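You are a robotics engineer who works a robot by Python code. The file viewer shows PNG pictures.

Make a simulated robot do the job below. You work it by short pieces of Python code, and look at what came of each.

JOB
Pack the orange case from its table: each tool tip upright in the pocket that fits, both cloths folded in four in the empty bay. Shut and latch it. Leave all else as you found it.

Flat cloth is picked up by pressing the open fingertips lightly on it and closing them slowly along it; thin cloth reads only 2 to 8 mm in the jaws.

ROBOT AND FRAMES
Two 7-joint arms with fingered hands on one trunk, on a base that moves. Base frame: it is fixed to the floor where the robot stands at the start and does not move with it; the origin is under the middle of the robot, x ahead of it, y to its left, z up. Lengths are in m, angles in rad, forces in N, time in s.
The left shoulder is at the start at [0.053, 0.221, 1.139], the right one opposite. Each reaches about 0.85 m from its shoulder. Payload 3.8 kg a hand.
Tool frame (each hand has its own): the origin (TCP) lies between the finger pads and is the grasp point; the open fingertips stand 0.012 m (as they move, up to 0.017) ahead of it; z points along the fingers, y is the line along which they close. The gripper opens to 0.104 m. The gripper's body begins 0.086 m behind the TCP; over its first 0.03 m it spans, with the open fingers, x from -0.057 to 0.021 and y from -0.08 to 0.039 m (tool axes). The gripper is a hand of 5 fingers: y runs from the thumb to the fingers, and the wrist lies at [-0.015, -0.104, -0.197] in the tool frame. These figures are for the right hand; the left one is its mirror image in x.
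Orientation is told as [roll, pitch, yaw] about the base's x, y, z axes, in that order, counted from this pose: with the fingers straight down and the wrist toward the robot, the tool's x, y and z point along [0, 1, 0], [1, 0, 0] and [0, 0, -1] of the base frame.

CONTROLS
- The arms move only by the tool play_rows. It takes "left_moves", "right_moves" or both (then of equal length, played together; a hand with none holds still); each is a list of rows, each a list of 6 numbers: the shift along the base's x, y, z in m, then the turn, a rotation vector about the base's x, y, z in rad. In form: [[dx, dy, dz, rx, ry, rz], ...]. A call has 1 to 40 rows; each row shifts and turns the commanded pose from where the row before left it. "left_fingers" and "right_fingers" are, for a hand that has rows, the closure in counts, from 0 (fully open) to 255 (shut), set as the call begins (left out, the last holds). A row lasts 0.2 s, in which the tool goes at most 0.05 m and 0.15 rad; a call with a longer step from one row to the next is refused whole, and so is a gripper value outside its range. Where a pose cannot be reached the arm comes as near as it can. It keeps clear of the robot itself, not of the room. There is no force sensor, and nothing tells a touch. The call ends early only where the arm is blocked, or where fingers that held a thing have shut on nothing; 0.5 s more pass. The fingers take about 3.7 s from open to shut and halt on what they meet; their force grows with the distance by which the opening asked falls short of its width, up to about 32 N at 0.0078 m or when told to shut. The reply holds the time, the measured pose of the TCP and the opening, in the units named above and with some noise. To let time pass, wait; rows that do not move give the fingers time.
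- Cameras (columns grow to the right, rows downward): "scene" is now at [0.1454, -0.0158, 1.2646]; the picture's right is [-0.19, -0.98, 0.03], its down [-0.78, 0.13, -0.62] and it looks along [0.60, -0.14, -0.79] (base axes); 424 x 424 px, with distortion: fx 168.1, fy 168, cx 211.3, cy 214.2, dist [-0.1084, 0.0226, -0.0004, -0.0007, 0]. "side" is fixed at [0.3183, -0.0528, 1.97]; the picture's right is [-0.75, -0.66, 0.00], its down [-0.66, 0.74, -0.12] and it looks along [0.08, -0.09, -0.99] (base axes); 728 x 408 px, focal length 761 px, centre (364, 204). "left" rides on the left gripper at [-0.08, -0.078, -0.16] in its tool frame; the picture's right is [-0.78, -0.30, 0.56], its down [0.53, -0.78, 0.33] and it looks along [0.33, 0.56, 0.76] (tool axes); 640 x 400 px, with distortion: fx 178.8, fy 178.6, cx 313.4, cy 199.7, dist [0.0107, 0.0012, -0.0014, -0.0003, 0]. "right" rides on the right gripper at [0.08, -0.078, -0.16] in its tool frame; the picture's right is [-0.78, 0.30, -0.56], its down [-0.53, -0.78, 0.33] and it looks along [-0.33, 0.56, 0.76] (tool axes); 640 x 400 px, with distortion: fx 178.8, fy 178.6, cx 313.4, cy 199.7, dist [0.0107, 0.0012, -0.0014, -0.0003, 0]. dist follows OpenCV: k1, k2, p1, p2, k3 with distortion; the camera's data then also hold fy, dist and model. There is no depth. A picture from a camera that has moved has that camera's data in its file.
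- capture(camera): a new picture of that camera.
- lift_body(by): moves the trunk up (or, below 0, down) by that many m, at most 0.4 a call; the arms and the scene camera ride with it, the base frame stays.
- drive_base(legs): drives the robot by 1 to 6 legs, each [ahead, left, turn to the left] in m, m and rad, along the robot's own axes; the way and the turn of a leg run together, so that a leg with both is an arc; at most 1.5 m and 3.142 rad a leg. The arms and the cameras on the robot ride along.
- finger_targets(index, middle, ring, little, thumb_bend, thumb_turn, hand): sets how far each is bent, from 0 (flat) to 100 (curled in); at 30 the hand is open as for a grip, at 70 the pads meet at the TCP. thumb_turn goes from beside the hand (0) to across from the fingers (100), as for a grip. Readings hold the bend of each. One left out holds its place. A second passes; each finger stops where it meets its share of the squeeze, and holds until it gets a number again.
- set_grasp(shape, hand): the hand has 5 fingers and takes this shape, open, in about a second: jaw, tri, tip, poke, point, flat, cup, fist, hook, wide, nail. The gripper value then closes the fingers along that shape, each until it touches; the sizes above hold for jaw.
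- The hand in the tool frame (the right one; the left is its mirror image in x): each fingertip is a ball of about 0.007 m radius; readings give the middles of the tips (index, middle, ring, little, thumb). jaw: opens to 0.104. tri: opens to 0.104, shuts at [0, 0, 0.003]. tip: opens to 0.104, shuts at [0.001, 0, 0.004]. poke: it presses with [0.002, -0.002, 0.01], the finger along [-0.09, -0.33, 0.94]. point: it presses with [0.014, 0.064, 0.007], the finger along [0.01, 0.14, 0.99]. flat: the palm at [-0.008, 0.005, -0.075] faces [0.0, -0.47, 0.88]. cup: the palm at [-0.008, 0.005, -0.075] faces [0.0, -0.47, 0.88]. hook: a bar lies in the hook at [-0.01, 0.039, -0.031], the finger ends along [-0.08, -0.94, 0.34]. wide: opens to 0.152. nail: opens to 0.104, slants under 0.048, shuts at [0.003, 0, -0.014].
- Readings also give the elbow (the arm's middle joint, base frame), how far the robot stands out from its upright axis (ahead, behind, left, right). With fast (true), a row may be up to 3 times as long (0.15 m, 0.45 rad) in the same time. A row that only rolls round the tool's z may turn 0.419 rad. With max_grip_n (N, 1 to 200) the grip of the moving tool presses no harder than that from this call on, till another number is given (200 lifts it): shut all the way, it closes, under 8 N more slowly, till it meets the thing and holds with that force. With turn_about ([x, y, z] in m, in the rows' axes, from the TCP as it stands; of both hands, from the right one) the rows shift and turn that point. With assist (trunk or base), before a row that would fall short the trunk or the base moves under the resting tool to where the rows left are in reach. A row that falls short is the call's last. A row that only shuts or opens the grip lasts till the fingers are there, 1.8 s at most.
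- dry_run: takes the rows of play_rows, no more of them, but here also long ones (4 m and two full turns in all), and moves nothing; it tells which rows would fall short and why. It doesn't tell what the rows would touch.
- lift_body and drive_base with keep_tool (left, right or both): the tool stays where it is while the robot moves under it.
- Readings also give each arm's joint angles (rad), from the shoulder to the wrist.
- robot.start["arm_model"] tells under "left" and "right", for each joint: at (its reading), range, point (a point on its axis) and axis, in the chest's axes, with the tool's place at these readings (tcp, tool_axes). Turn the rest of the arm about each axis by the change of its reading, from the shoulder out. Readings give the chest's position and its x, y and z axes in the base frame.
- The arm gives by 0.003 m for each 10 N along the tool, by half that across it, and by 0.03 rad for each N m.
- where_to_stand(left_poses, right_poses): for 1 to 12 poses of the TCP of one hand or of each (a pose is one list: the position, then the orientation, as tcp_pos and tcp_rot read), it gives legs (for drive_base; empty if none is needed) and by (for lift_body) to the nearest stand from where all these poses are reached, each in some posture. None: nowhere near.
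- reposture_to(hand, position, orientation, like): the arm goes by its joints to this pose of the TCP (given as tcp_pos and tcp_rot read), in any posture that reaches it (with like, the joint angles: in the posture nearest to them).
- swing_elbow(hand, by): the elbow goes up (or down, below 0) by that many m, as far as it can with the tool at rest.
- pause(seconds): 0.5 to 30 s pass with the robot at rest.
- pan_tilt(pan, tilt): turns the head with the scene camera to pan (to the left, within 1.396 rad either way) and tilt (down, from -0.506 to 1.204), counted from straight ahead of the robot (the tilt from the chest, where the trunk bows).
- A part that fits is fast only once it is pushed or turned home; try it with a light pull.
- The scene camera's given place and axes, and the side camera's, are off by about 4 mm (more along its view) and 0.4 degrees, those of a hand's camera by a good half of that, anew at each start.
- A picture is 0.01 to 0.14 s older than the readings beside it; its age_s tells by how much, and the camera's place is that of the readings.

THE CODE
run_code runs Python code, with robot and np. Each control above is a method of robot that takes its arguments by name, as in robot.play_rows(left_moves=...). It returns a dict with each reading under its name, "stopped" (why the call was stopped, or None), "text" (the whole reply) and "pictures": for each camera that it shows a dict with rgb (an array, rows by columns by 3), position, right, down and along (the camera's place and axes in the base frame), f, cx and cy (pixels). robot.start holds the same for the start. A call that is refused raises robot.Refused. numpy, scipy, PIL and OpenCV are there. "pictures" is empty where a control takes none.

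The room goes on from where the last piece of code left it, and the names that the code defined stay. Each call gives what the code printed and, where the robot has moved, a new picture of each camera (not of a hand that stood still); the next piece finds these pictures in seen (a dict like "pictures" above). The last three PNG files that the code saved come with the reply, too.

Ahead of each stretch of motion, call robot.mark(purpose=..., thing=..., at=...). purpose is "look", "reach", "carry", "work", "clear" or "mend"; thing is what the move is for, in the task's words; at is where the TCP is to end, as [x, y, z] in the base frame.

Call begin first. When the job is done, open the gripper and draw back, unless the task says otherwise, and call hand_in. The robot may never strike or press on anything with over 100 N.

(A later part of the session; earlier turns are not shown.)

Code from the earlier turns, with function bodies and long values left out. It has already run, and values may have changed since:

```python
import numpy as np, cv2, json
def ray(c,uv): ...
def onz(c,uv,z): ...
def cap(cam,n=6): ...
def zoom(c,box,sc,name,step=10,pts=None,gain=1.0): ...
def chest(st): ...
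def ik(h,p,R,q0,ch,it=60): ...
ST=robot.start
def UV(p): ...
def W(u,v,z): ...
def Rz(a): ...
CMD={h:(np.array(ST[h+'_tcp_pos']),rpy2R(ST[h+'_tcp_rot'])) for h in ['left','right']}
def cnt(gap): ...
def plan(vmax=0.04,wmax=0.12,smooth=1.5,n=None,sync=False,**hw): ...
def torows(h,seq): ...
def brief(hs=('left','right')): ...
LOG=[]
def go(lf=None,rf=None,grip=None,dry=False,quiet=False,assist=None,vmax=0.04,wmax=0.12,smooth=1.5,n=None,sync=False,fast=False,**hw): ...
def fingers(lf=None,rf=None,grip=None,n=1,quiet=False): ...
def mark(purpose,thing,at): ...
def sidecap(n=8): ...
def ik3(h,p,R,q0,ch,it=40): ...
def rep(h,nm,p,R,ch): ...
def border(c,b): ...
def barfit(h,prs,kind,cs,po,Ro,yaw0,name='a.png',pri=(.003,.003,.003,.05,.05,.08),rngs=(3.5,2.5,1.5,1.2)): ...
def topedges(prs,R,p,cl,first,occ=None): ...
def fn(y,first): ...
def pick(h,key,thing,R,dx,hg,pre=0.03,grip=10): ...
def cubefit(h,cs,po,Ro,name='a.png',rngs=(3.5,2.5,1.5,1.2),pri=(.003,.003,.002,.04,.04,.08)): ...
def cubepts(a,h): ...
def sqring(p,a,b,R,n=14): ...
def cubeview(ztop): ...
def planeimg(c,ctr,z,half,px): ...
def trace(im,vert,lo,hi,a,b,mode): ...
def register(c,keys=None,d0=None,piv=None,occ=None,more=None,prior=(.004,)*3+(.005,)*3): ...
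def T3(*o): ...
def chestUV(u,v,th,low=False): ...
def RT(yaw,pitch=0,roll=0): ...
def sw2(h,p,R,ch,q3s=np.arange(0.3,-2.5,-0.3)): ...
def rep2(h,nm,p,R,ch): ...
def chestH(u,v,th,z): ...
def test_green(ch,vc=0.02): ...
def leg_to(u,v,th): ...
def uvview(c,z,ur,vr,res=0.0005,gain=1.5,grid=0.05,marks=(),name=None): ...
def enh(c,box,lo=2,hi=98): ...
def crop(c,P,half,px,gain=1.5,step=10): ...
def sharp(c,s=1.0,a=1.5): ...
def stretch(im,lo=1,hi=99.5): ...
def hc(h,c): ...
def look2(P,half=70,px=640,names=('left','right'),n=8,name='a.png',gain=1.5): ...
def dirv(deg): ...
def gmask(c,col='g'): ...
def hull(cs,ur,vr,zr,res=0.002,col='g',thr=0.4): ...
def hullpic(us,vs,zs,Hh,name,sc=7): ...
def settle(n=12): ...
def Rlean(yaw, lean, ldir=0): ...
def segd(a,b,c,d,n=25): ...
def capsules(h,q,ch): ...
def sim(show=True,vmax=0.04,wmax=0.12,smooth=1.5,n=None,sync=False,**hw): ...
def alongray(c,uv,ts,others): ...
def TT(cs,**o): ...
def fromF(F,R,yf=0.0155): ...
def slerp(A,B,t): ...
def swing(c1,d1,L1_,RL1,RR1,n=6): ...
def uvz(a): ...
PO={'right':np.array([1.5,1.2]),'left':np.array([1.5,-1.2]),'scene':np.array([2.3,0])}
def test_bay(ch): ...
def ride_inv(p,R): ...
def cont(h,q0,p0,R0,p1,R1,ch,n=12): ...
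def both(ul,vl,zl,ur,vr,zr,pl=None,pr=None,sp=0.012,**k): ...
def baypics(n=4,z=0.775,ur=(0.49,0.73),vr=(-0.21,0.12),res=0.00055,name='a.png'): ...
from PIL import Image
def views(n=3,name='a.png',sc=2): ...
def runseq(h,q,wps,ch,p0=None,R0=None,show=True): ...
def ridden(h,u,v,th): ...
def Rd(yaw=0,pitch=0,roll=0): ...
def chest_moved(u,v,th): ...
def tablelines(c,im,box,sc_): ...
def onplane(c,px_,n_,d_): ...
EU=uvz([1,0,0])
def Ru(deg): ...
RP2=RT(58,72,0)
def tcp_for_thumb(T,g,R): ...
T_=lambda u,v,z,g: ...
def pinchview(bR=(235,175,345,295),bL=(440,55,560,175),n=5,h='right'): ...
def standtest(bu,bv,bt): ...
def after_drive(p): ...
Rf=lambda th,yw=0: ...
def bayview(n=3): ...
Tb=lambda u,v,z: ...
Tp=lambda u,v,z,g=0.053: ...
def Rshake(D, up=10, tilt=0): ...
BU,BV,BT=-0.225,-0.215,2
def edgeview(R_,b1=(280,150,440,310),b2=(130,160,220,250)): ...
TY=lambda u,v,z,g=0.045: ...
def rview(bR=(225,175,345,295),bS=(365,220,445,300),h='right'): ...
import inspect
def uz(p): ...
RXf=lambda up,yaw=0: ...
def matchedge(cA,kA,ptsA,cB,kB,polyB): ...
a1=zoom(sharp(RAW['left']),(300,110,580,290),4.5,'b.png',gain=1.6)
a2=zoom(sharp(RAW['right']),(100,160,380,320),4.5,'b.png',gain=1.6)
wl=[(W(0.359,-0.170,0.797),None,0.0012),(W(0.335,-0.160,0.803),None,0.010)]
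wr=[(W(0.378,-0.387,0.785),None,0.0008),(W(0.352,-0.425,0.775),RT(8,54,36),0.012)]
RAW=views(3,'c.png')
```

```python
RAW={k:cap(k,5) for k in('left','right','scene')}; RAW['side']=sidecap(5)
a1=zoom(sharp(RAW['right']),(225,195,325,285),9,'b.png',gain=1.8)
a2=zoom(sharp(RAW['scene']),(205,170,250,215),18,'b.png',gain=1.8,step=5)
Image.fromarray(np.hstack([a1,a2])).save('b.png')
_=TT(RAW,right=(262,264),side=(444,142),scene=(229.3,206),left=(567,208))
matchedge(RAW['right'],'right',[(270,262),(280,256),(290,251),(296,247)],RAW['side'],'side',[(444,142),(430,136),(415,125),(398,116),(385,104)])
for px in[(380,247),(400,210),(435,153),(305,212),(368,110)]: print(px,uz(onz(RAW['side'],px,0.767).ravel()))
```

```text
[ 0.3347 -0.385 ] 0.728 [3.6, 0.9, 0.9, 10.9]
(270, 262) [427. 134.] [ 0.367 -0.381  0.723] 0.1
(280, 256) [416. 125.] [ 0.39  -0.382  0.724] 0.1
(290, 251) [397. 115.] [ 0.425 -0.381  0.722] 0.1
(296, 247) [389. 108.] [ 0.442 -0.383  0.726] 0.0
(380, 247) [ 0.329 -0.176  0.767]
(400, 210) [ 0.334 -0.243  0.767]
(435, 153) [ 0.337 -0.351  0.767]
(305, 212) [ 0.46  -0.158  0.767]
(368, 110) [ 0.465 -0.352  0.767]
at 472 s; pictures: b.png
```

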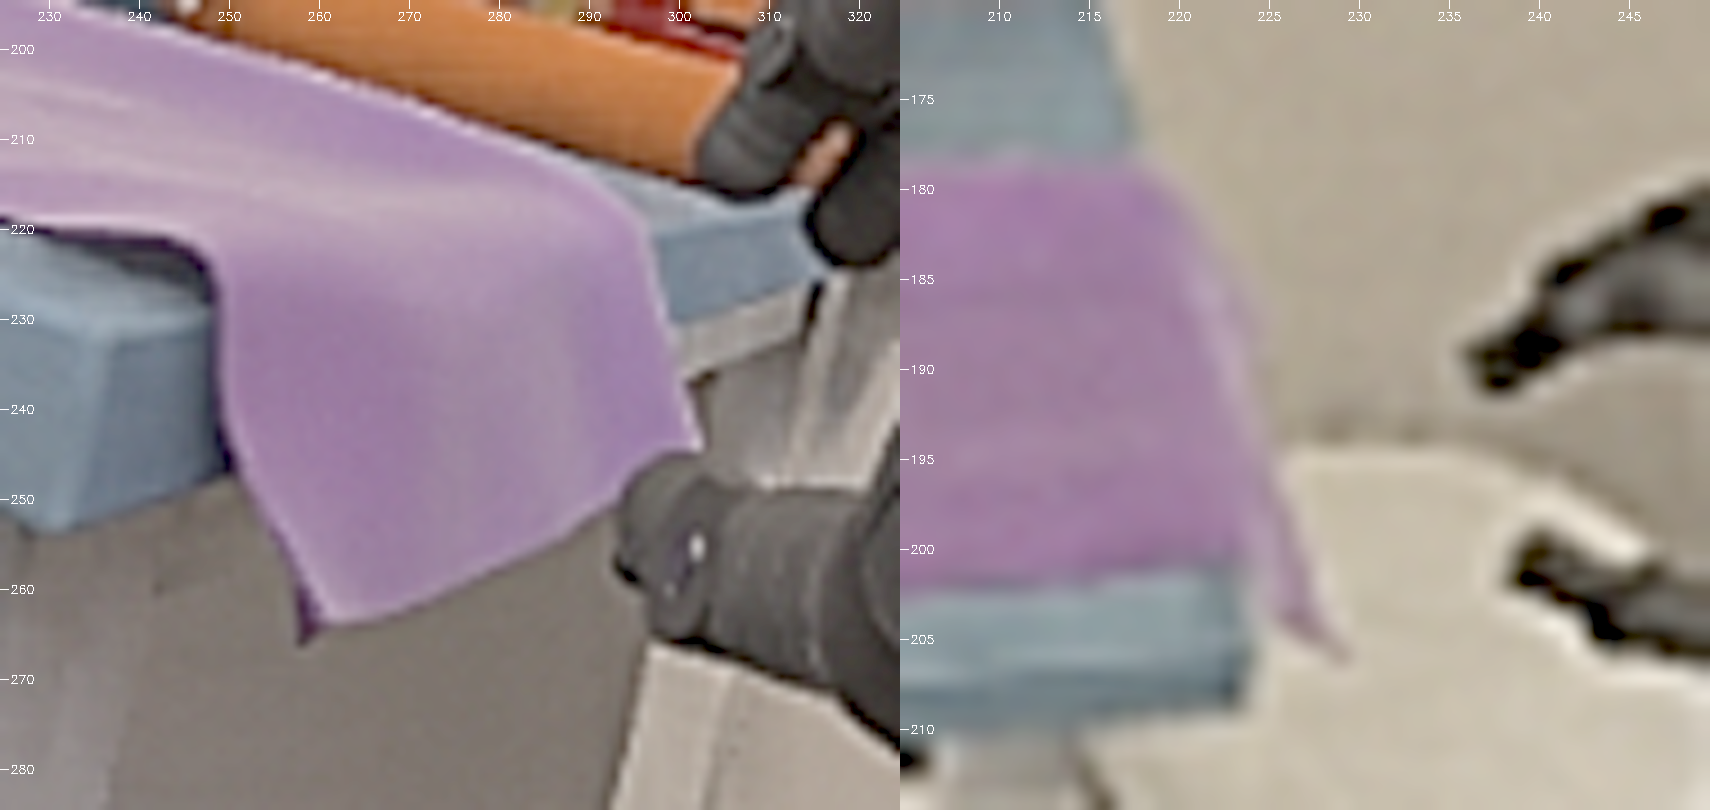

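```python
print(uz(onplane(RAW['right'],np.array((258,266))+PO['right'],EU,0.362).ravel()))
BU,BV,BT=0.03,-0.14,13
pLw,RLw=ride_inv(W(0.57,0.11,0.86),RT(15,32,-5)); print('left wait now',uz(pLw))
UP=0.402; TP=lambda u,v,z,g=0.07: tcp_for_thumb(W(u,v,z),g,RP2)
ch=chest(ST); qR=np.array(ST['right_joint angles'])
out=runseq('right',qR,[('a',TP(0.385,-0.43,0.708),RP2),('b',TP(UP,-0.398,0.701),RP2),('c',TP(UP,-0.352,0.701),RP2),('close',W(UP,-0.372,0.770),RP2),('l1',W(UP,-0.345,0.85),Ru(-25)@RP2),('l2',W(UP,-0.30,0.95),Ru(-55)@RP2),('l3',W(UP,-0.27,1.04),Ru(-70)@RP2)],ch,*CMD['right'])
chB=chest_moved(BU,BV,BT)
x,y,hd=ST['robot x, y, heading']; Rr=Rz(np.radians(9+BT)-hd); p0=W(BU,BV,0)+Rr@(W(UP,-0.27,1.04)-np.array([x,y,0])); R0_=Rr@Ru(-70)@RP2; print('after ride',uz(p0))
out2=runseq('right',out[-1],[('hang',W(0.62,-0.03,1.01),Rf(-70,-8)),('td',W(0.62,-0.04,0.985),Rf(-70,-8)),('m',W(0.62,-0.10,0.96),Rf(-58,-6)),('m2',W(0.62,-0.165,0.918),Rf(-45,0)),('far',W(0.62,-0.20,0.864),Rf(-30,0)),('bk',W(0.62,-0.145,0.85),Rf(-62)),('bk2',W(0.62,-0.075,0.82),Rf(-92,-10)),('set',W(0.62,-0.05,0.80),Rf(-85,-10))],chB,p0,R0_)
```

```text
[ 0.3   -0.42   0.714]
left wait now [ 0.355 -0.07   0.86 ]
   r a       err 0.002 0.00 q [ 0.96  0.42 -1.21  0.19  0.3   1.57  0.83] elb [ 0.05 -0.52] 0.93 wr [ 0.29 -0.61] 0.71 wr_ch [ 0.54 -0.42 -0.32] el_ch [ 0.27 -0.31 -0.15]
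   r b       err 0.007 0.02 q [ 0.94  0.4  -1.14  0.29  0.23  1.46  0.8 ] elb [ 0.05 -0.52] 0.92 wr [ 0.3  -0.58] 0.71 wr_ch [ 0.55 -0.38 -0.32] el_ch [ 0.27 -0.31 -0.15]
   r c       err 0.001 0.00 q [ 0.96  0.28 -1.1   0.19  0.18  1.46  0.77] elb [ 0.06 -0.48] 0.92 wr [ 0.3  -0.54] 0.71 wr_ch [ 0.56 -0.34 -0.32] el_ch [ 0.28 -0.28 -0.15]
   r close   err 0.000 0.00 q [ 0.88  0.54 -1.07  0.62  0.21  1.29  0.78] elb [ 0.03 -0.56] 0.92 wr [ 0.3  -0.57] 0.73 wr_ch [ 0.55 -0.37 -0.3 ] el_ch [ 0.25 -0.35 -0.16]
   r l1      err 0.000 0.00 q [ 1.05  0.95 -1.21  1.4  -0.01  0.62  0.9 ] elb [ 0.01 -0.65] 1.0 wr [ 0.3  -0.54] 0.9 wr_ch [ 0.52 -0.34 -0.14] el_ch [ 0.21 -0.44 -0.09]
   r l2      err 0.000 0.00 q [ 2.1   0.9  -2.11  1.7  -0.69  0.29  1.85] elb [ 0.05 -0.64] 1.17 wr [ 0.3  -0.44] 1.09 wr_ch [ 0.49 -0.25  0.05] el_ch [ 0.22 -0.43  0.09]
   r l3      err 0.000 0.00 q [ 2.52  0.6  -2.34  1.64 -0.76  0.44  2.19] elb [ 0.05 -0.57] 1.28 wr [ 0.3  -0.37] 1.21 wr_ch [ 0.47 -0.18  0.17] el_ch [ 0.2  -0.37  0.19]
after ride [ 0.651 -0.078  1.04 ]
   r hang    err 0.012 0.07 q [ 2.67  0.24 -2.55  1.69 -0.99  0.26  2.95] elb [ 0.33 -0.35] 1.33 wr [ 0.53 -0.12] 1.19 wr_ch [ 0.45 -0.09  0.15] el_ch [ 0.19 -0.27  0.25]
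   r td      err 0.015 0.10 q [ 2.62  0.28 -2.55  1.7  -1.05  0.25  2.95] elb [ 0.35 -0.36] 1.32 wr [ 0.53 -0.13] 1.17 wr_ch [ 0.46 -0.1   0.13] el_ch [ 0.2  -0.29  0.23]
   r m       err 0.018 0.10 q [ 2.55  0.69 -2.55  1.88 -1.34  0.09  2.95] elb [ 0.35 -0.47] 1.27 wr [ 0.53 -0.24] 1.12 wr_ch [ 0.45 -0.21  0.08] el_ch [ 0.19 -0.39  0.18]
   r m2      err 0.000 0.00 q [ 2.03  1.19 -2.15  1.97 -0.33  0.04  1.45] elb [ 0.32 -0.57] 1.14 wr [ 0.52 -0.33] 1.03 wr_ch [ 0.43 -0.29 -0.02] el_ch [ 0.16 -0.48  0.04]
   r far     err 0.000 0.00 q [ 0.78  1.23 -1.    1.81  0.11  0.31  0.77] elb [ 0.27 -0.58] 1.03 wr [ 0.52 -0.39] 0.93 wr_ch [ 0.43 -0.35 -0.12] el_ch [ 0.14 -0.49 -0.07]
   r bk      err 0.000 0.00 q [ 2.24  0.82 -2.53  1.92 -0.13 -0.15  1.37] elb [ 0.37 -0.49] 1.2 wr [ 0.52 -0.27] 1.0 wr_ch [ 0.44 -0.24 -0.04] el_ch [ 0.22 -0.42  0.11]
   r bk2     err 0.000 0.00 q [ 2.26  0.12 -2.55  1.64  1.26 -0.53  0.49] elb [ 0.4 -0.3] 1.24 wr [ 0.51 -0.09] 1.02 wr_ch [ 0.48 -0.06 -0.02] el_ch [ 0.28 -0.24  0.17]
   r set     err 0.000 0.00 q [ 2.17  0.15 -2.5   1.62  1.   -0.51  0.72] elb [ 0.41 -0.31] 1.21 wr [ 0.51 -0.09] 0.99 wr_ch [ 0.48 -0.05 -0.05] el_ch [ 0.29 -0.25  0.14]
at 472 s; pictures: none, as the robot has not moved
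```

```python
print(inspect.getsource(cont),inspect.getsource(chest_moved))
def drive_keep(h,q,u,v,th,p,R,n=10):
    x,y,hd=ST['robot x, y, heading']; u0,v0=UV(np.array([x,y,0])); t0=np.degrees(hd)-9
    for s in np.linspace(0,1,n+1)[1:]:
        q,ep,er,pts=ik(h,p,R,q,chest_moved(u0+s*(u-u0),v0+s*(v-v0),t0+s*(th-t0)))
    return q,ep
for st in[(-0.14,-0.21,3),(-0.06,-0.18,8),(0.03,-0.14,13)]:
    print(st); chB=chest_moved(*st); q,ep=drive_keep('right',qR,*st,*CMD['right']); print('  after drive',q.round(2),round(ep,4))
    out=runseq('right',q,[('a',TP(0.385,-0.43,0.708),RP2),('c',TP(UP,-0.352,0.701),RP2),('close',W(UP,-0.372,0.770),RP2),('l1',W(UP,-0.345,0.85),Ru(-20)@RP2),('l2',W(UP+0.02,-0.28,0.95),Ru(-45)@RP2),('l3',W(0.50,-0.15,1.03),Rf(-55,-4)),('hang',W(0.62,-0.03,1.02),Rf(-60,-8)),('m',W(0.62,-0.10,0.96),Rf(-55,-6)),('far',W(0.62,-0.20,0.864),Rf(-30,0)),('bk',W(0.62,-0.145,0.85),Rf(-62)),('bk2',W(0.62,-0.075,0.82),Rf(-92,-10))][:11 if st[0]>0 else 5],chB,*CMD['right'])
```

```text
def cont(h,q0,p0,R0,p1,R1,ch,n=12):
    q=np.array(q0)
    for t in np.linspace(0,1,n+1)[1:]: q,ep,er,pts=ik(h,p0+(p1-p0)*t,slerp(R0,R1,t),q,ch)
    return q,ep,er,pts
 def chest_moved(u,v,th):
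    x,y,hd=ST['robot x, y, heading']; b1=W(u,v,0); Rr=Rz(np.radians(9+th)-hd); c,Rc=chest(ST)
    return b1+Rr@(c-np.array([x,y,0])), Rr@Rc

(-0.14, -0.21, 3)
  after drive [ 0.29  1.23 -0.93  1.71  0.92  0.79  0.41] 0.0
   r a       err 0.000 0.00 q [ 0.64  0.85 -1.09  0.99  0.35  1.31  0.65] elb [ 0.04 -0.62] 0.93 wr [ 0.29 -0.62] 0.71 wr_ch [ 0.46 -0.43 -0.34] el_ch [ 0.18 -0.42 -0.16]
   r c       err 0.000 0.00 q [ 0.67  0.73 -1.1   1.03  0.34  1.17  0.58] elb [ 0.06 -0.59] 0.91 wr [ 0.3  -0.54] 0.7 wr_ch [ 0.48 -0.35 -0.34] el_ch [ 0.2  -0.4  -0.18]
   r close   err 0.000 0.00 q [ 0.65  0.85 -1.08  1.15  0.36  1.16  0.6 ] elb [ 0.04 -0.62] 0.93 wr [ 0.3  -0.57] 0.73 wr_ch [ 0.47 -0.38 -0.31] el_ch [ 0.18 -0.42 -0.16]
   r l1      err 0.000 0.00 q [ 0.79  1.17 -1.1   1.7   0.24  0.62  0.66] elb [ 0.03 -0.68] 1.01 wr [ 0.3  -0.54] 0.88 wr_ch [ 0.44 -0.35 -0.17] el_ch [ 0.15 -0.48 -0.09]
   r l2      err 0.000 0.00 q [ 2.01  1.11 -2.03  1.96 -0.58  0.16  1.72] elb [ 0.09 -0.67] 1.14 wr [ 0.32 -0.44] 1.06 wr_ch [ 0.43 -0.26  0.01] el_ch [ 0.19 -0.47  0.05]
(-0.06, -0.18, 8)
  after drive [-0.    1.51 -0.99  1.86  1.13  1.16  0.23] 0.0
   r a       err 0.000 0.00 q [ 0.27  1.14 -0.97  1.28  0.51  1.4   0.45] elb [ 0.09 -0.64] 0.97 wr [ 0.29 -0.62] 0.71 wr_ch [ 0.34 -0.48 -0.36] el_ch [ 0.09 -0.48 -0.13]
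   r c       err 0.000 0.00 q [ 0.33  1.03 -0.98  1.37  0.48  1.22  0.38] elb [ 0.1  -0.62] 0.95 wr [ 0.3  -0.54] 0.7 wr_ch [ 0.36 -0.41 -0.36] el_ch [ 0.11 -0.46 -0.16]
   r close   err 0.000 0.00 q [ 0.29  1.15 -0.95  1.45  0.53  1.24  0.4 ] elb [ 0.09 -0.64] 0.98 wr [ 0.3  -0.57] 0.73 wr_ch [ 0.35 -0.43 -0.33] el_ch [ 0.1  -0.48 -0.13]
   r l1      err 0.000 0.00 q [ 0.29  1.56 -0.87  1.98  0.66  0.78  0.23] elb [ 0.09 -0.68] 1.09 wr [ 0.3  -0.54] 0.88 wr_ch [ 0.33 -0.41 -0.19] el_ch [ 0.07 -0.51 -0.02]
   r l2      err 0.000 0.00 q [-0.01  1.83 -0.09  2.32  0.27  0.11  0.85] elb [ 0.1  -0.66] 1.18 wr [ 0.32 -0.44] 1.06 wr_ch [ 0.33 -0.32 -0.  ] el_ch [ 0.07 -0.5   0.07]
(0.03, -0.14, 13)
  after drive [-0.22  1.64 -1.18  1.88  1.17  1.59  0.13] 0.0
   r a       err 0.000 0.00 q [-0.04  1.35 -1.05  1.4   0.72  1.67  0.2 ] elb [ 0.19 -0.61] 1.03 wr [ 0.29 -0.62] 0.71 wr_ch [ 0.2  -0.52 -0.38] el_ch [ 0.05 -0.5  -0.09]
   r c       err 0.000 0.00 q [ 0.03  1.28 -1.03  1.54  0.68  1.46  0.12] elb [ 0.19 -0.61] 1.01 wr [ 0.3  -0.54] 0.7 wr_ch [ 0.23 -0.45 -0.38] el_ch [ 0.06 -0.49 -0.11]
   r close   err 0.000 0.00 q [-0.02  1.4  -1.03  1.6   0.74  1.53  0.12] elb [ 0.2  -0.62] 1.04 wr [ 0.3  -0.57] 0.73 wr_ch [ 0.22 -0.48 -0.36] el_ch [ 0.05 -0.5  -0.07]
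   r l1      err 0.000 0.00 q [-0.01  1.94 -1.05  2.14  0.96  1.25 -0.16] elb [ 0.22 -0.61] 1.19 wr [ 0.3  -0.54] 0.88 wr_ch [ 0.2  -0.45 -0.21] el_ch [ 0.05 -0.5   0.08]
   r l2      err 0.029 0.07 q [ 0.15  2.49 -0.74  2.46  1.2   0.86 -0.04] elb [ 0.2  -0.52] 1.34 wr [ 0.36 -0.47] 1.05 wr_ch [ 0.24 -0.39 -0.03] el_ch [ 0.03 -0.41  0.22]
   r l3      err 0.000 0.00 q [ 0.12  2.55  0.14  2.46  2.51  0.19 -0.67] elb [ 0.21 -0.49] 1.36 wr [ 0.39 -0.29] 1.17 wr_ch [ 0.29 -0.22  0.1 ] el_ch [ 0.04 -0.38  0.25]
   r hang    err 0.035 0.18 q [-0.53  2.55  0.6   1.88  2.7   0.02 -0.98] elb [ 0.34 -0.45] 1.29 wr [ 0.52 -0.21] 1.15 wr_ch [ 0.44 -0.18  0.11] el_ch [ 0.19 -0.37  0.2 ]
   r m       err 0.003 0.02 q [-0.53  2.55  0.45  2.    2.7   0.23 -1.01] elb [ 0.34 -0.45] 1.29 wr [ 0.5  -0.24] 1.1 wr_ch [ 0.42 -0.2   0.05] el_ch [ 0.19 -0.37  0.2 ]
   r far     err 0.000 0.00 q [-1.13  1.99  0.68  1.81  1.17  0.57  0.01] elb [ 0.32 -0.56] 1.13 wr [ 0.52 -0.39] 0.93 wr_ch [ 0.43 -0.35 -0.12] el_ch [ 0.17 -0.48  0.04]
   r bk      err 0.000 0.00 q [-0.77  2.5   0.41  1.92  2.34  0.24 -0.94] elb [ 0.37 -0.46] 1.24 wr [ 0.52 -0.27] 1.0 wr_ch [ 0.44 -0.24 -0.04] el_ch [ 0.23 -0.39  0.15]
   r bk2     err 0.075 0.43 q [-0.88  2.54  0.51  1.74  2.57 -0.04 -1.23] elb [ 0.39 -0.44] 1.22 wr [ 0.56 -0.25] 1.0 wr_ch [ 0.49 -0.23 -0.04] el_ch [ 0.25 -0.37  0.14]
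at 472 s; pictures: none, as the robot has not moved
```

```python
for i,s in enumerate(LOG):
    if 255<s['time_s']<330 and 'right_tcp_pos' in s:
        print(i,s['time_s'],uz(s['right_tcp_pos']),np.round(s['right_joint angles'],2),s['right_finger_gap'],UV(np.r_[s['robot x, y, heading'][:2],0]).round(2),round(s['chest position'][2],3))
for Rp in[RT(58,72,0),RT(52,70,0),RT(52,64,0),RT(58,62,0)]:
    T_=lambda u,v,z: tcp_for_thumb(W(u,v,z),0.07,Rp)
    out=runseq('right',qR,[('a',T_(0.39,-0.415,0.706),Rp),('c',T_(UP,-0.352,0.701),Rp)],ch,*CMD['right'])
```

```text
119 256.3 [ 0.569 -0.167  1.029] [ 0.9   0.81 -0.67  2.37  0.39 -1.51  1.29] 0.0 [ 0.04 -0.17] 1.145
120 260.7 [ 0.57  -0.167  1.078] [ 0.63  0.52 -0.44  2.32  0.22 -1.56  0.98] 0.0 [ 0.04 -0.17] 1.196
121 262.9 [ 0.346 -0.341  1.08 ] [ 0.64  0.52 -0.44  2.32  0.23 -1.56  0.98] 0.0 [-0.16 -0.21] 1.196
122 268.1 [ 0.298 -0.326  1.079] [ 0.64  0.52 -0.44  2.32  0.23 -1.56  0.98] 0.0 [-0.22 -0.22] 1.196
123 270.5 [ 0.268 -0.334  1.022] [ 0.38  0.64 -0.3   2.37  0.45 -1.33  0.83] 0.0 [-0.22 -0.22] 1.196
124 275.2 [ 0.36  -0.386  0.938] [ 0.37  0.66 -0.31  1.96  0.52 -0.92  0.64] 0.0 [-0.22 -0.22] 1.195
125 278.7 [ 0.465 -0.386  0.868] [ 0.62  0.47 -0.46  1.39  0.58 -0.63  0.42] 0.0 [-0.22 -0.22] 1.196
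126 282.3 [ 0.309 -0.386  0.788] [-0.14  0.31 -0.18  1.71  0.08  0.07  0.4 ] 0.0 [-0.22 -0.22] 1.196
127 283.6 [ 0.308 -0.388  0.784] [-0.15  0.28 -0.16  1.7   0.06  0.1   0.38] 0.0297 [-0.22 -0.22] 1.196
128 286.1 [ 0.261 -0.455  0.771] [-0.18  0.68 -0.25  1.54  0.06  0.56  0.55] 0.0482 [-0.22 -0.22] 1.196
129 287.7 [ 0.26  -0.455  0.702] [-0.2   0.71 -0.21  1.63  0.11  0.56  0.5 ] 0.0482 [-0.22 -0.22] 1.123
130 289.5 [ 0.341 -0.389  0.743] [ 0.53  0.58 -0.62  0.91 -0.14  1.23  0.83] 0.0704 [-0.22 -0.22] 1.123
131 292.0 [ 0.361 -0.363  0.772] [ 0.56  0.58 -0.63  1.   -0.14  1.12  0.86] 0.0704 [-0.22 -0.22] 1.123
132 298.0 [ 0.357 -0.372  0.769] [ 0.55  0.59 -0.62  1.   -0.14  1.14  0.86] 0.0 [-0.22 -0.22] 1.123
133 300.7 [ 0.361 -0.286  0.845] [ 1.77  0.9  -1.95  1.82 -1.74  0.21  2.67] 0.0 [-0.22 -0.22] 1.122
134 304.0 [ 0.387 -0.245  1.014] [ 2.09  0.72 -1.8   1.72 -1.5   0.67  2.67] 0.0 [-0.22 -0.22] 1.122
135 307.1 [ 0.366 -0.233  1.038] [ 1.24  0.29 -0.72  1.83 -2.57  1.61  3.  ] 0.0 [-0.22 -0.22] 1.123
136 310.1 [ 0.607 -0.036  1.04 ] [ 1.25  0.29 -0.72  1.83 -2.57  1.61  3.  ] 0.0 [ 0.03 -0.14] 1.123
137 315.6 [ 0.656 -0.212  0.864] [ 0.32  0.67 -0.1   1.7  -1.28  0.72  1.73] 0.0 [ 0.03 -0.14] 1.123
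138 317.7 [ 0.661 -0.145  0.85 ] [ 0.72  0.71 -0.56  1.78 -2.13  0.87  2.4 ] 0.0 [ 0.03 -0.14] 1.123
139 320.5 [ 0.674 -0.075  0.814] [ 1.07  0.25 -0.9   1.38 -2.77  1.39  2.8 ] 0.0 [ 0.03 -0.14] 1.123
140 323.1 [ 0.674 -0.074  0.791] [ 0.82  0.46 -0.77  1.59 -2.61  0.9   2.75] 0.0 [ 0.03 -0.14] 1.123
141 324.3 [ 0.674 -0.074  0.791] [ 0.82  0.46 -0.77  1.59 -2.61  0.9   2.75] 0.0216 [ 0.03 -0.14] 1.123
142 326.8 [ 0.673 -0.107  0.821] [ 0.72  0.72 -0.71  1.6  -1.64  0.43  2.09] 0.0541 [ 0.03 -0.14] 1.123
143 329.2 [ 0.603 -0.076  0.804] [ 0.45  0.63 -0.59  1.86 -2.3   0.44  2.59] 0.0541 [ 0.03 -0.14] 1.123
   r a       err 0.002 0.00 q [ 0.97  0.38 -1.21  0.16  0.3   1.56  0.82] elb [ 0.06 -0.51] 0.93 wr [ 0.29 -0.6 ] 0.71 wr_ch [ 0.54 -0.4  -0.32] el_ch [ 0.28 -0.3  -0.15]
   r c       err 0.001 0.00 q [ 0.97  0.29 -1.21  0.19  0.29  1.46  0.76] elb [ 0.06 -0.48] 0.92 wr [ 0.3  -0.54] 0.71 wr_ch [ 0.56 -0.34 -0.32] el_ch [ 0.28 -0.28 -0.15]
   r a       err 0.000 0.00 q [ 0.84  0.62 -1.16  0.67  0.37  1.24  0.68] elb [ 0.02 -0.58] 0.92 wr [ 0.27 -0.59] 0.72 wr_ch [ 0.52 -0.39 -0.32] el_ch [ 0.24 -0.37 -0.16]
   r c       err 0.000 0.00 q [ 0.86  0.51 -1.16  0.68  0.37  1.15  0.62] elb [ 0.03 -0.55] 0.92 wr [ 0.29 -0.53] 0.71 wr_ch [ 0.54 -0.33 -0.32] el_ch [ 0.25 -0.34 -0.17]
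   r a       err 0.000 0.00 q [ 0.85  0.7  -1.19  0.83  0.34  1.08  0.7 ] elb [ 0.01 -0.6 ] 0.94 wr [ 0.27 -0.59] 0.74 wr_ch [ 0.52 -0.39 -0.3 ] el_ch [ 0.23 -0.39 -0.15]
   r c       err 0.000 0.00 q [ 0.86  0.6  -1.19  0.84  0.34  0.98  0.64] elb [ 0.02 -0.57] 0.92 wr [ 0.29 -0.52] 0.73 wr_ch [ 0.54 -0.33 -0.3 ] el_ch [ 0.24 -0.36 -0.16]
   r a       err 0.000 0.00 q [ 0.93  0.65 -1.25  0.69  0.25  1.19  0.8 ] elb [ 0.03 -0.58] 0.94 wr [ 0.29 -0.6 ] 0.75 wr_ch [ 0.54 -0.4  -0.29] el_ch [ 0.25 -0.38 -0.14]
   r c       err 0.000 0.00 q [ 0.94  0.55 -1.25  0.71  0.25  1.08  0.76] elb [ 0.04 -0.56] 0.93 wr [ 0.31 -0.53] 0.74 wr_ch [ 0.55 -0.34 -0.29] el_ch [ 0.26 -0.35 -0.15]
at 472 s; pictures: none, as the robot has not moved
```

```python
RP3=RT(52,70,0); TP=lambda u,v,z,g=0.07: tcp_for_thumb(W(u,v,z),g,RP3)
wr=[(TP(0.378,-0.425,0.712),slerp(CMD['right'][1],RP3,0.8),0.02),(TP(UP,-0.400,0.700),RP3,0.014),(TP(UP,-0.353,0.700),RP3,0.012)]
wl=[(W(0.335,-0.125,0.84),slerp(CMD['left'][1],RLw,0.4),0.015),(pLw,RLw,0.015)]
o_=sim(left=wl,right=wr)
r=robot.dry_run(**{h+'_moves':torows(h,s) for h,s in plan(left=wl,right=wr).items()}); print([l for l in r['text'].split('\n') if 'fingertips' not in l])
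if 'every row is in reach' in r['text']:
    mark('reach','purple cloth end',W(UP,-0.372,0.770))
    go(left=wl,right=wr,rf=cnt(0.07),grip=7)
    RAW=rview(bR=(225,185,345,305),bS=(370,80,450,160))
```

```text
left N 11 err 0.0000 q [ 0.49  0.57 -0.62  2.06 -0.18 -1.04  0.96] elbow [-0.08  0.15] 0.88 wrist [ 0.16 -0.05] 0.97
right N 11 err 0.0000 q [ 0.86  0.51 -1.16  0.67  0.36  1.15  0.62] elbow [ 0.03 -0.55] 0.92 wrist [ 0.29 -0.53] 0.71
arm-arm (0.232, 0, 'fing', 'fing') left max v 0.232 lowest over table (0.818, 0, 'left', 'palm')
['every row is in reach']
left tcp [ 0.36   -0.0142  0.8615] uv [ 0.3533 -0.0703] rpy [ -5.1 -32.   13.7] err mm [-2.  -0.6  1.5] gap 0.0242 elb [-0.1031  0.1401  0.881 ] v=0.155 q [0.482, 0.574, -0.611, 2.077, -0.176, -1.045, 0.949]
right tcp [ 0.4567 -0.2753  0.7438] uv [ 0.408  -0.3434] rpy [ -0.2 -70.3  61.1] err mm [-1.3  0.1  2.4] gap 0.0715 elb [ 0.1102 -0.5409  0.9141] v=-0.551 q [0.841, 0.524, -1.134, 0.703, 0.349, 1.141, 0.62]
t 475.2 chest [-0.1667, -0.2458, 1.123] base [-0.1833, -0.2517, 0.205] stopped: None
[[0.412, -0.324, 0.782], [0.426, -0.335, 0.782], [0.4, -0.352, 0.702]]
at 475 s; pictures: scene, right, left, side, a.png
```

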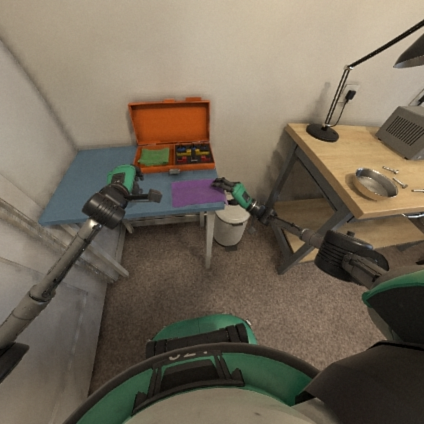

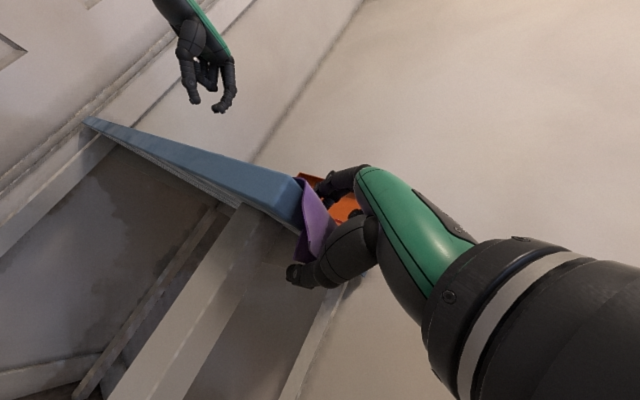

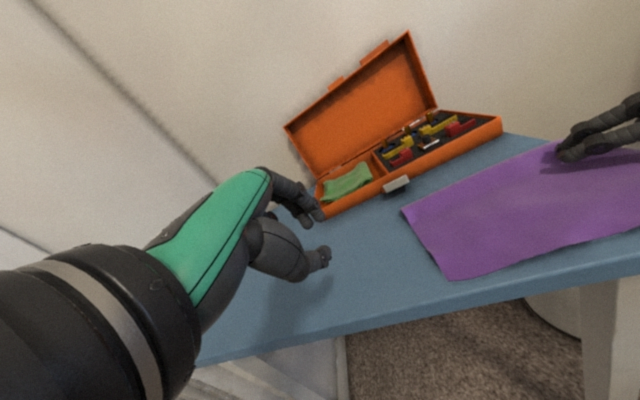

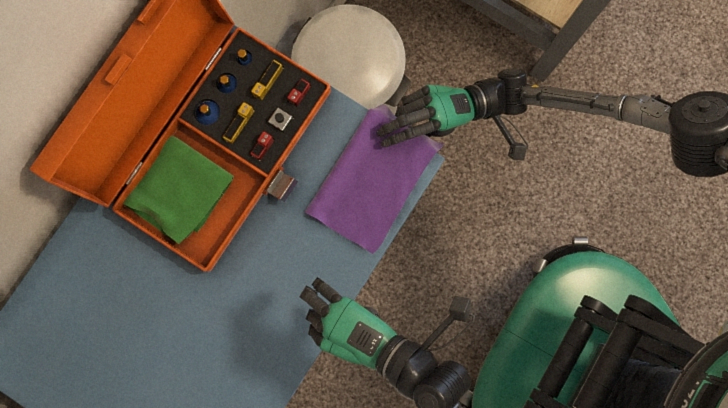

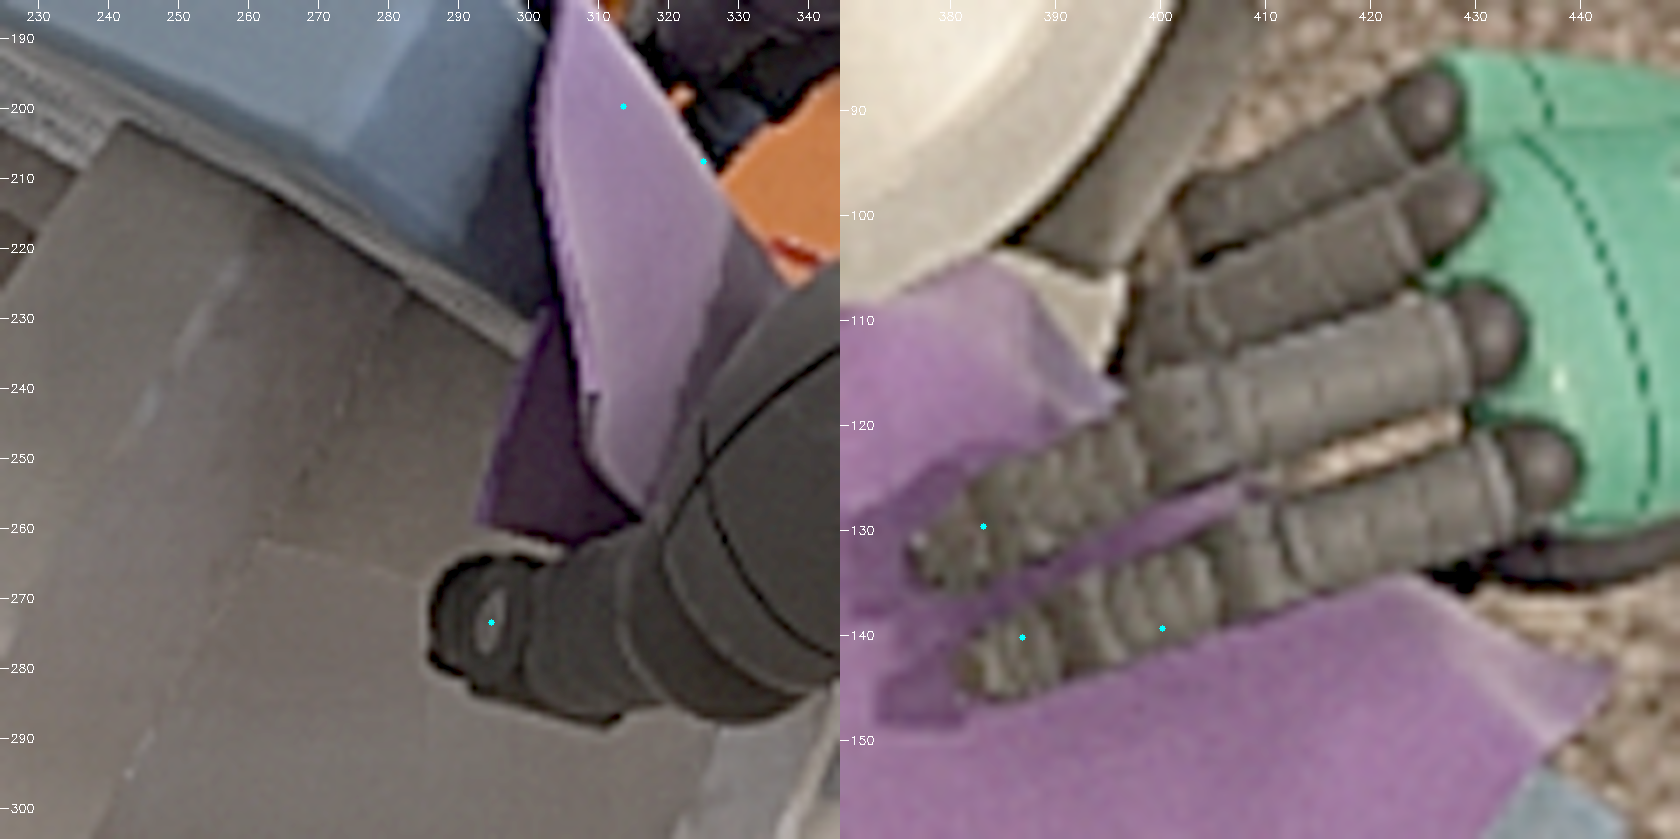

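```python
c=RAW['right']; o=np.array(c['position']); print('cam',uz(o))
for px in[(293,259),(305,262),(315,259),(303,229),(309,250)]:
    d=ray(c,np.array(px)+PO['right'])[0]
    print(px,[uz(o+d*((uu-UV(o)[0])/UV(d)[0])).tolist() for uu in(0.34,0.36,0.38,0.40)])
zoom(sharp(c),(270,200,350,290),11,'b.png',gain=2.6);
```

```text
cam [ 0.235 -0.432  0.724]
(293, 259) [[0.34, -0.377, 0.717], [0.36, -0.367, 0.715], [0.38, -0.356, 0.714], [0.4, -0.346, 0.712]]
(305, 262) [[0.34, -0.385, 0.719], [0.36, -0.376, 0.718], [0.38, -0.368, 0.717], [0.4, -0.359, 0.716]]
(315, 259) [[0.34, -0.39, 0.723], [0.36, -0.382, 0.723], [0.38, -0.374, 0.723], [0.4, -0.366, 0.723]]
(303, 229) [[0.34, -0.373, 0.736], [0.36, -0.362, 0.738], [0.38, -0.351, 0.741], [0.4, -0.34, 0.743]]
(309, 250) [[0.34, -0.384, 0.726], [0.36, -0.375, 0.727], [0.38, -0.366, 0.727], [0.4, -0.357, 0.727]]
at 475 s; pictures: b.png
```

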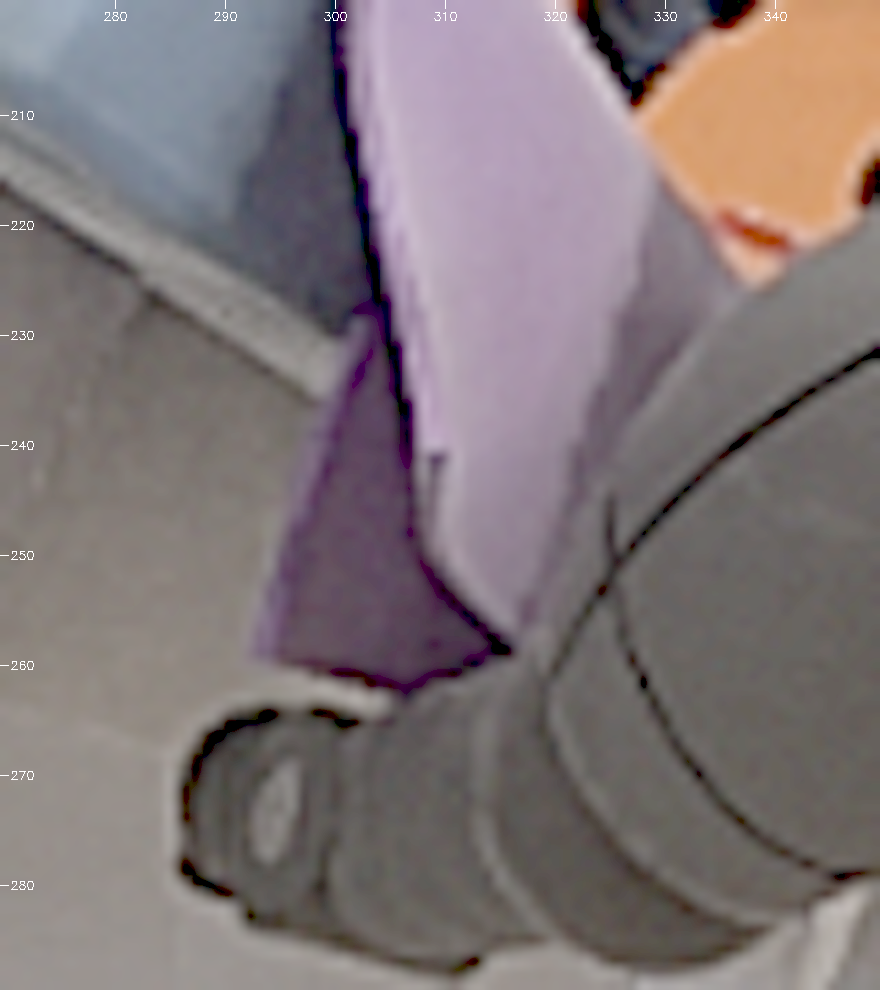

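```python
wr=[(TP(UP+0.002,-0.346,0.703),RP3,0.005),(TP(UP,-0.361,0.715),RP3,0.006),(TP(UP,-0.372,0.730),RP3,0.006)]
go(right=wr,smooth=1.0,grip=7)
RAW=rview(bR=(245,185,365,305),bS=(370,80,450,160))
zoom(sharp(RAW['right']),(265,205,350,295),11,'b.png',gain=2.6);
```

```text
right tcp [ 0.4601 -0.2946  0.7736] uv [ 0.4083 -0.3629] rpy [ -0.3 -70.3  61.2] err mm [-0.9 -0.5  2.2] gap 0.0715 elb [ 0.104 -0.575  0.927] v=-0.584 q [0.829, 0.648, -1.11, 0.88, 0.36, 1.07, 0.642]
t 477.7 chest [-0.1666, -0.2458, 1.123] base [-0.1833, -0.2517, 0.205] stopped: None
[[0.412, -0.344, 0.812], [0.426, -0.355, 0.812], [0.401, -0.372, 0.732]]
at 478 s; pictures: scene, right, side, a.png, b.png
```

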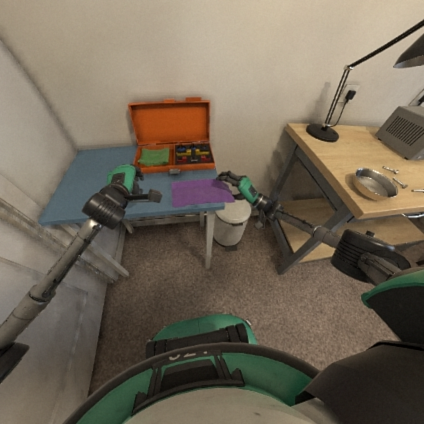

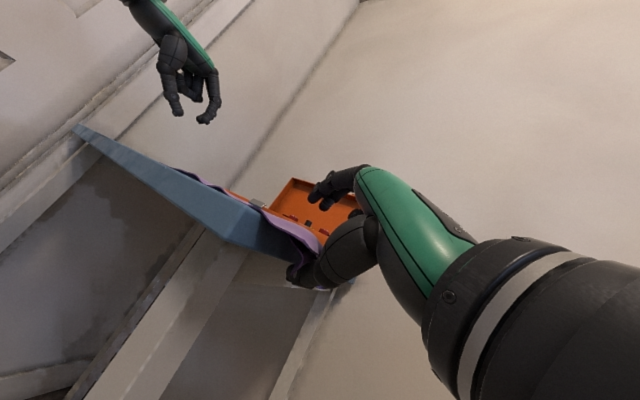

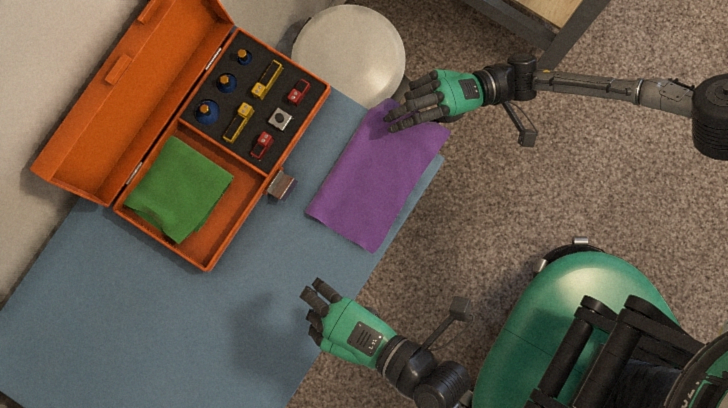

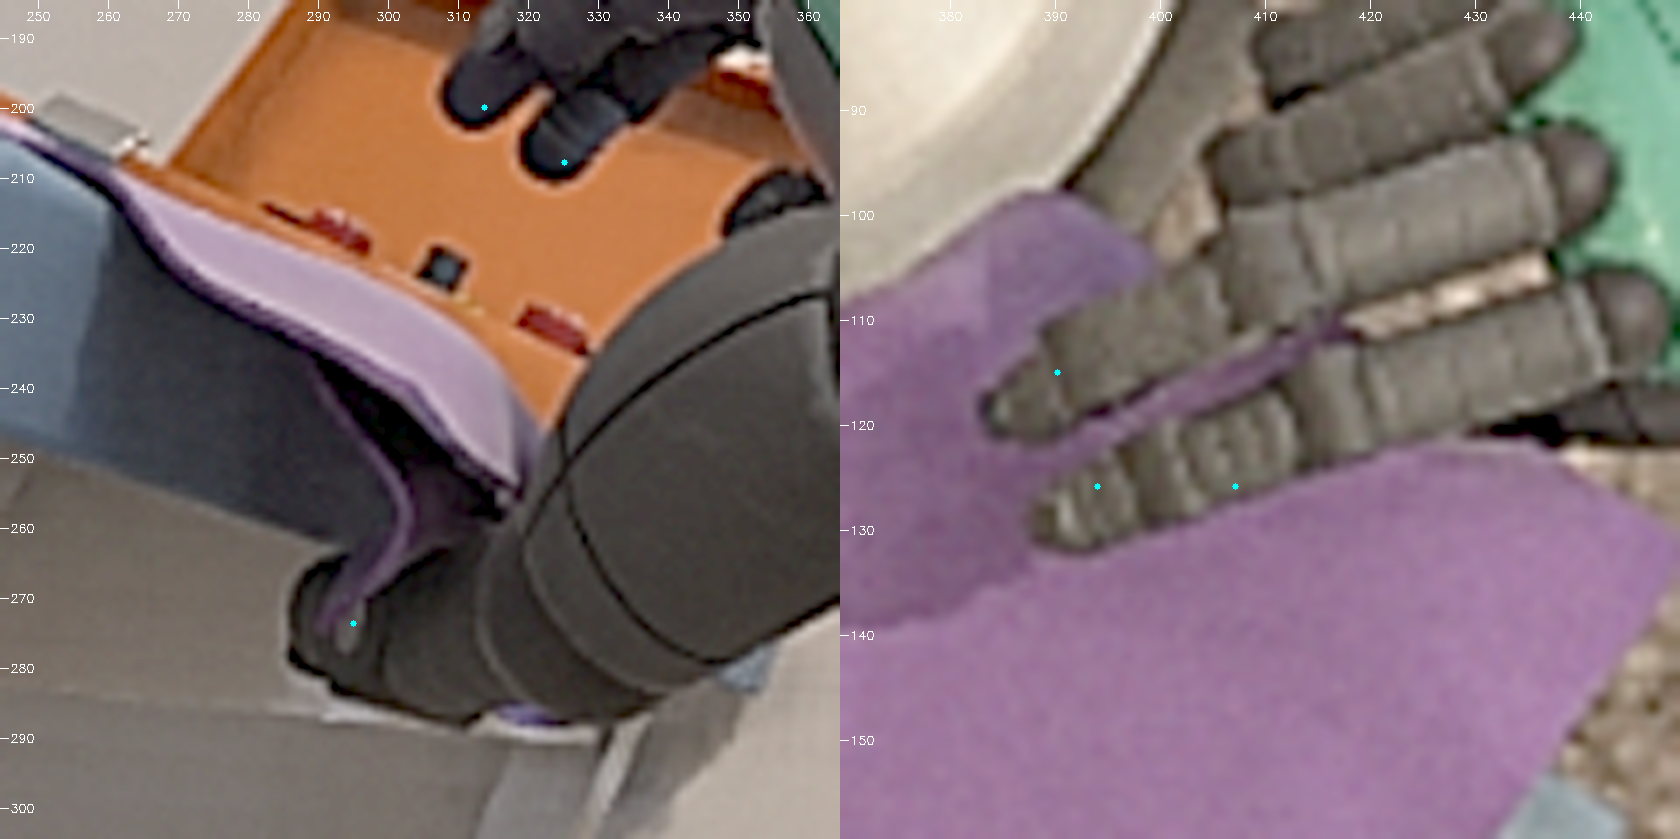

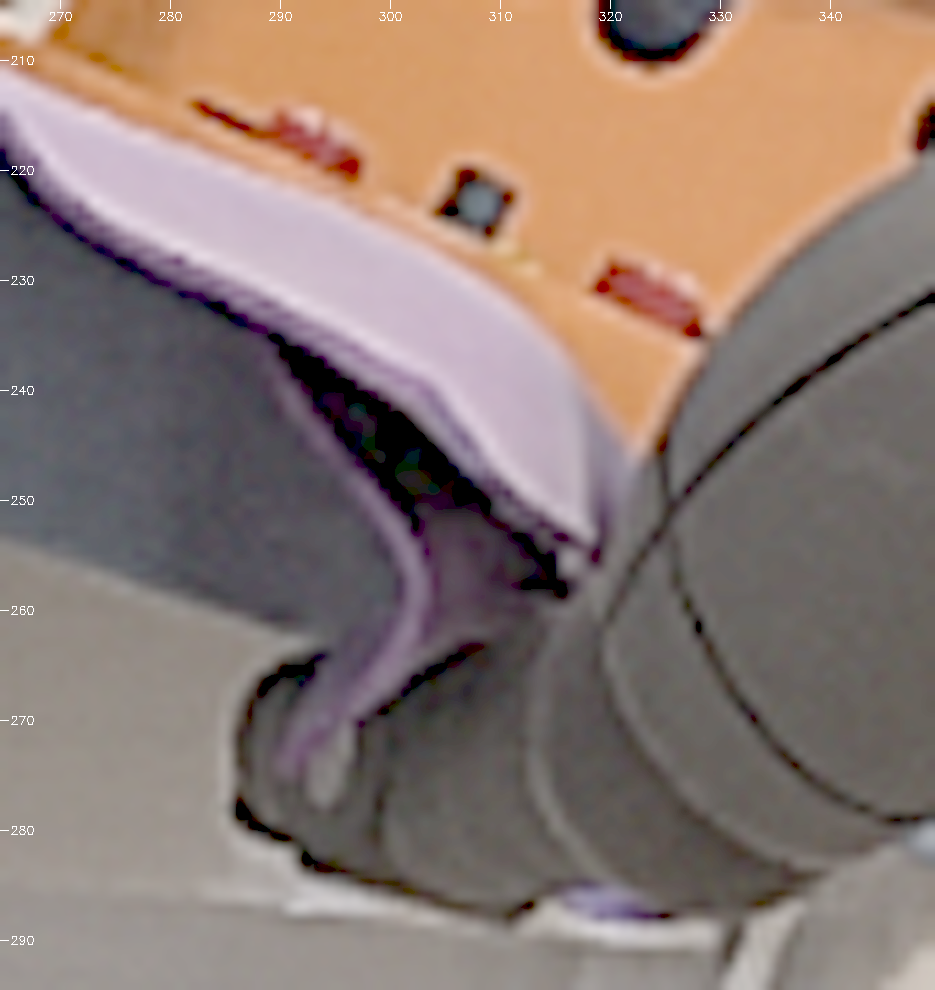

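```python
tgt=W(UP+0.001,-0.373,0.769)
go(right=[(tgt,RP3,0.0015)],rf=255,grip=7,n=10,quiet=True)
if ST['right_finger_gap']>0.003: fingers(rf=255,grip=7)
brief(['right'])
RAW=rview(bR=(245,175,365,295),bS=(370,80,450,160))
zoom(sharp(RAW['right']),(255,195,345,285),11,'b.png',gain=2.6);
```

```text
right tcp [ 0.4553 -0.3055  0.7716] uv [ 0.4019 -0.373 ] rpy [ -0.2 -70.3  61.1] err mm [-1.1 -0.1  2.6] gap 0.0 elb [ 0.1011 -0.581   0.927 ] v=-0.590 q [0.813, 0.67, -1.107, 0.888, 0.361, 1.086, 0.644]
t 483.0 chest [-0.1668, -0.2458, 1.123] base [-0.1833, -0.2517, 0.205] stopped: None
[[0.397, -0.362, 0.773], [0.412, -0.374, 0.772], [0.404, -0.374, 0.76]]
at 483 s; pictures: scene, right, side, a.png, b.png
```

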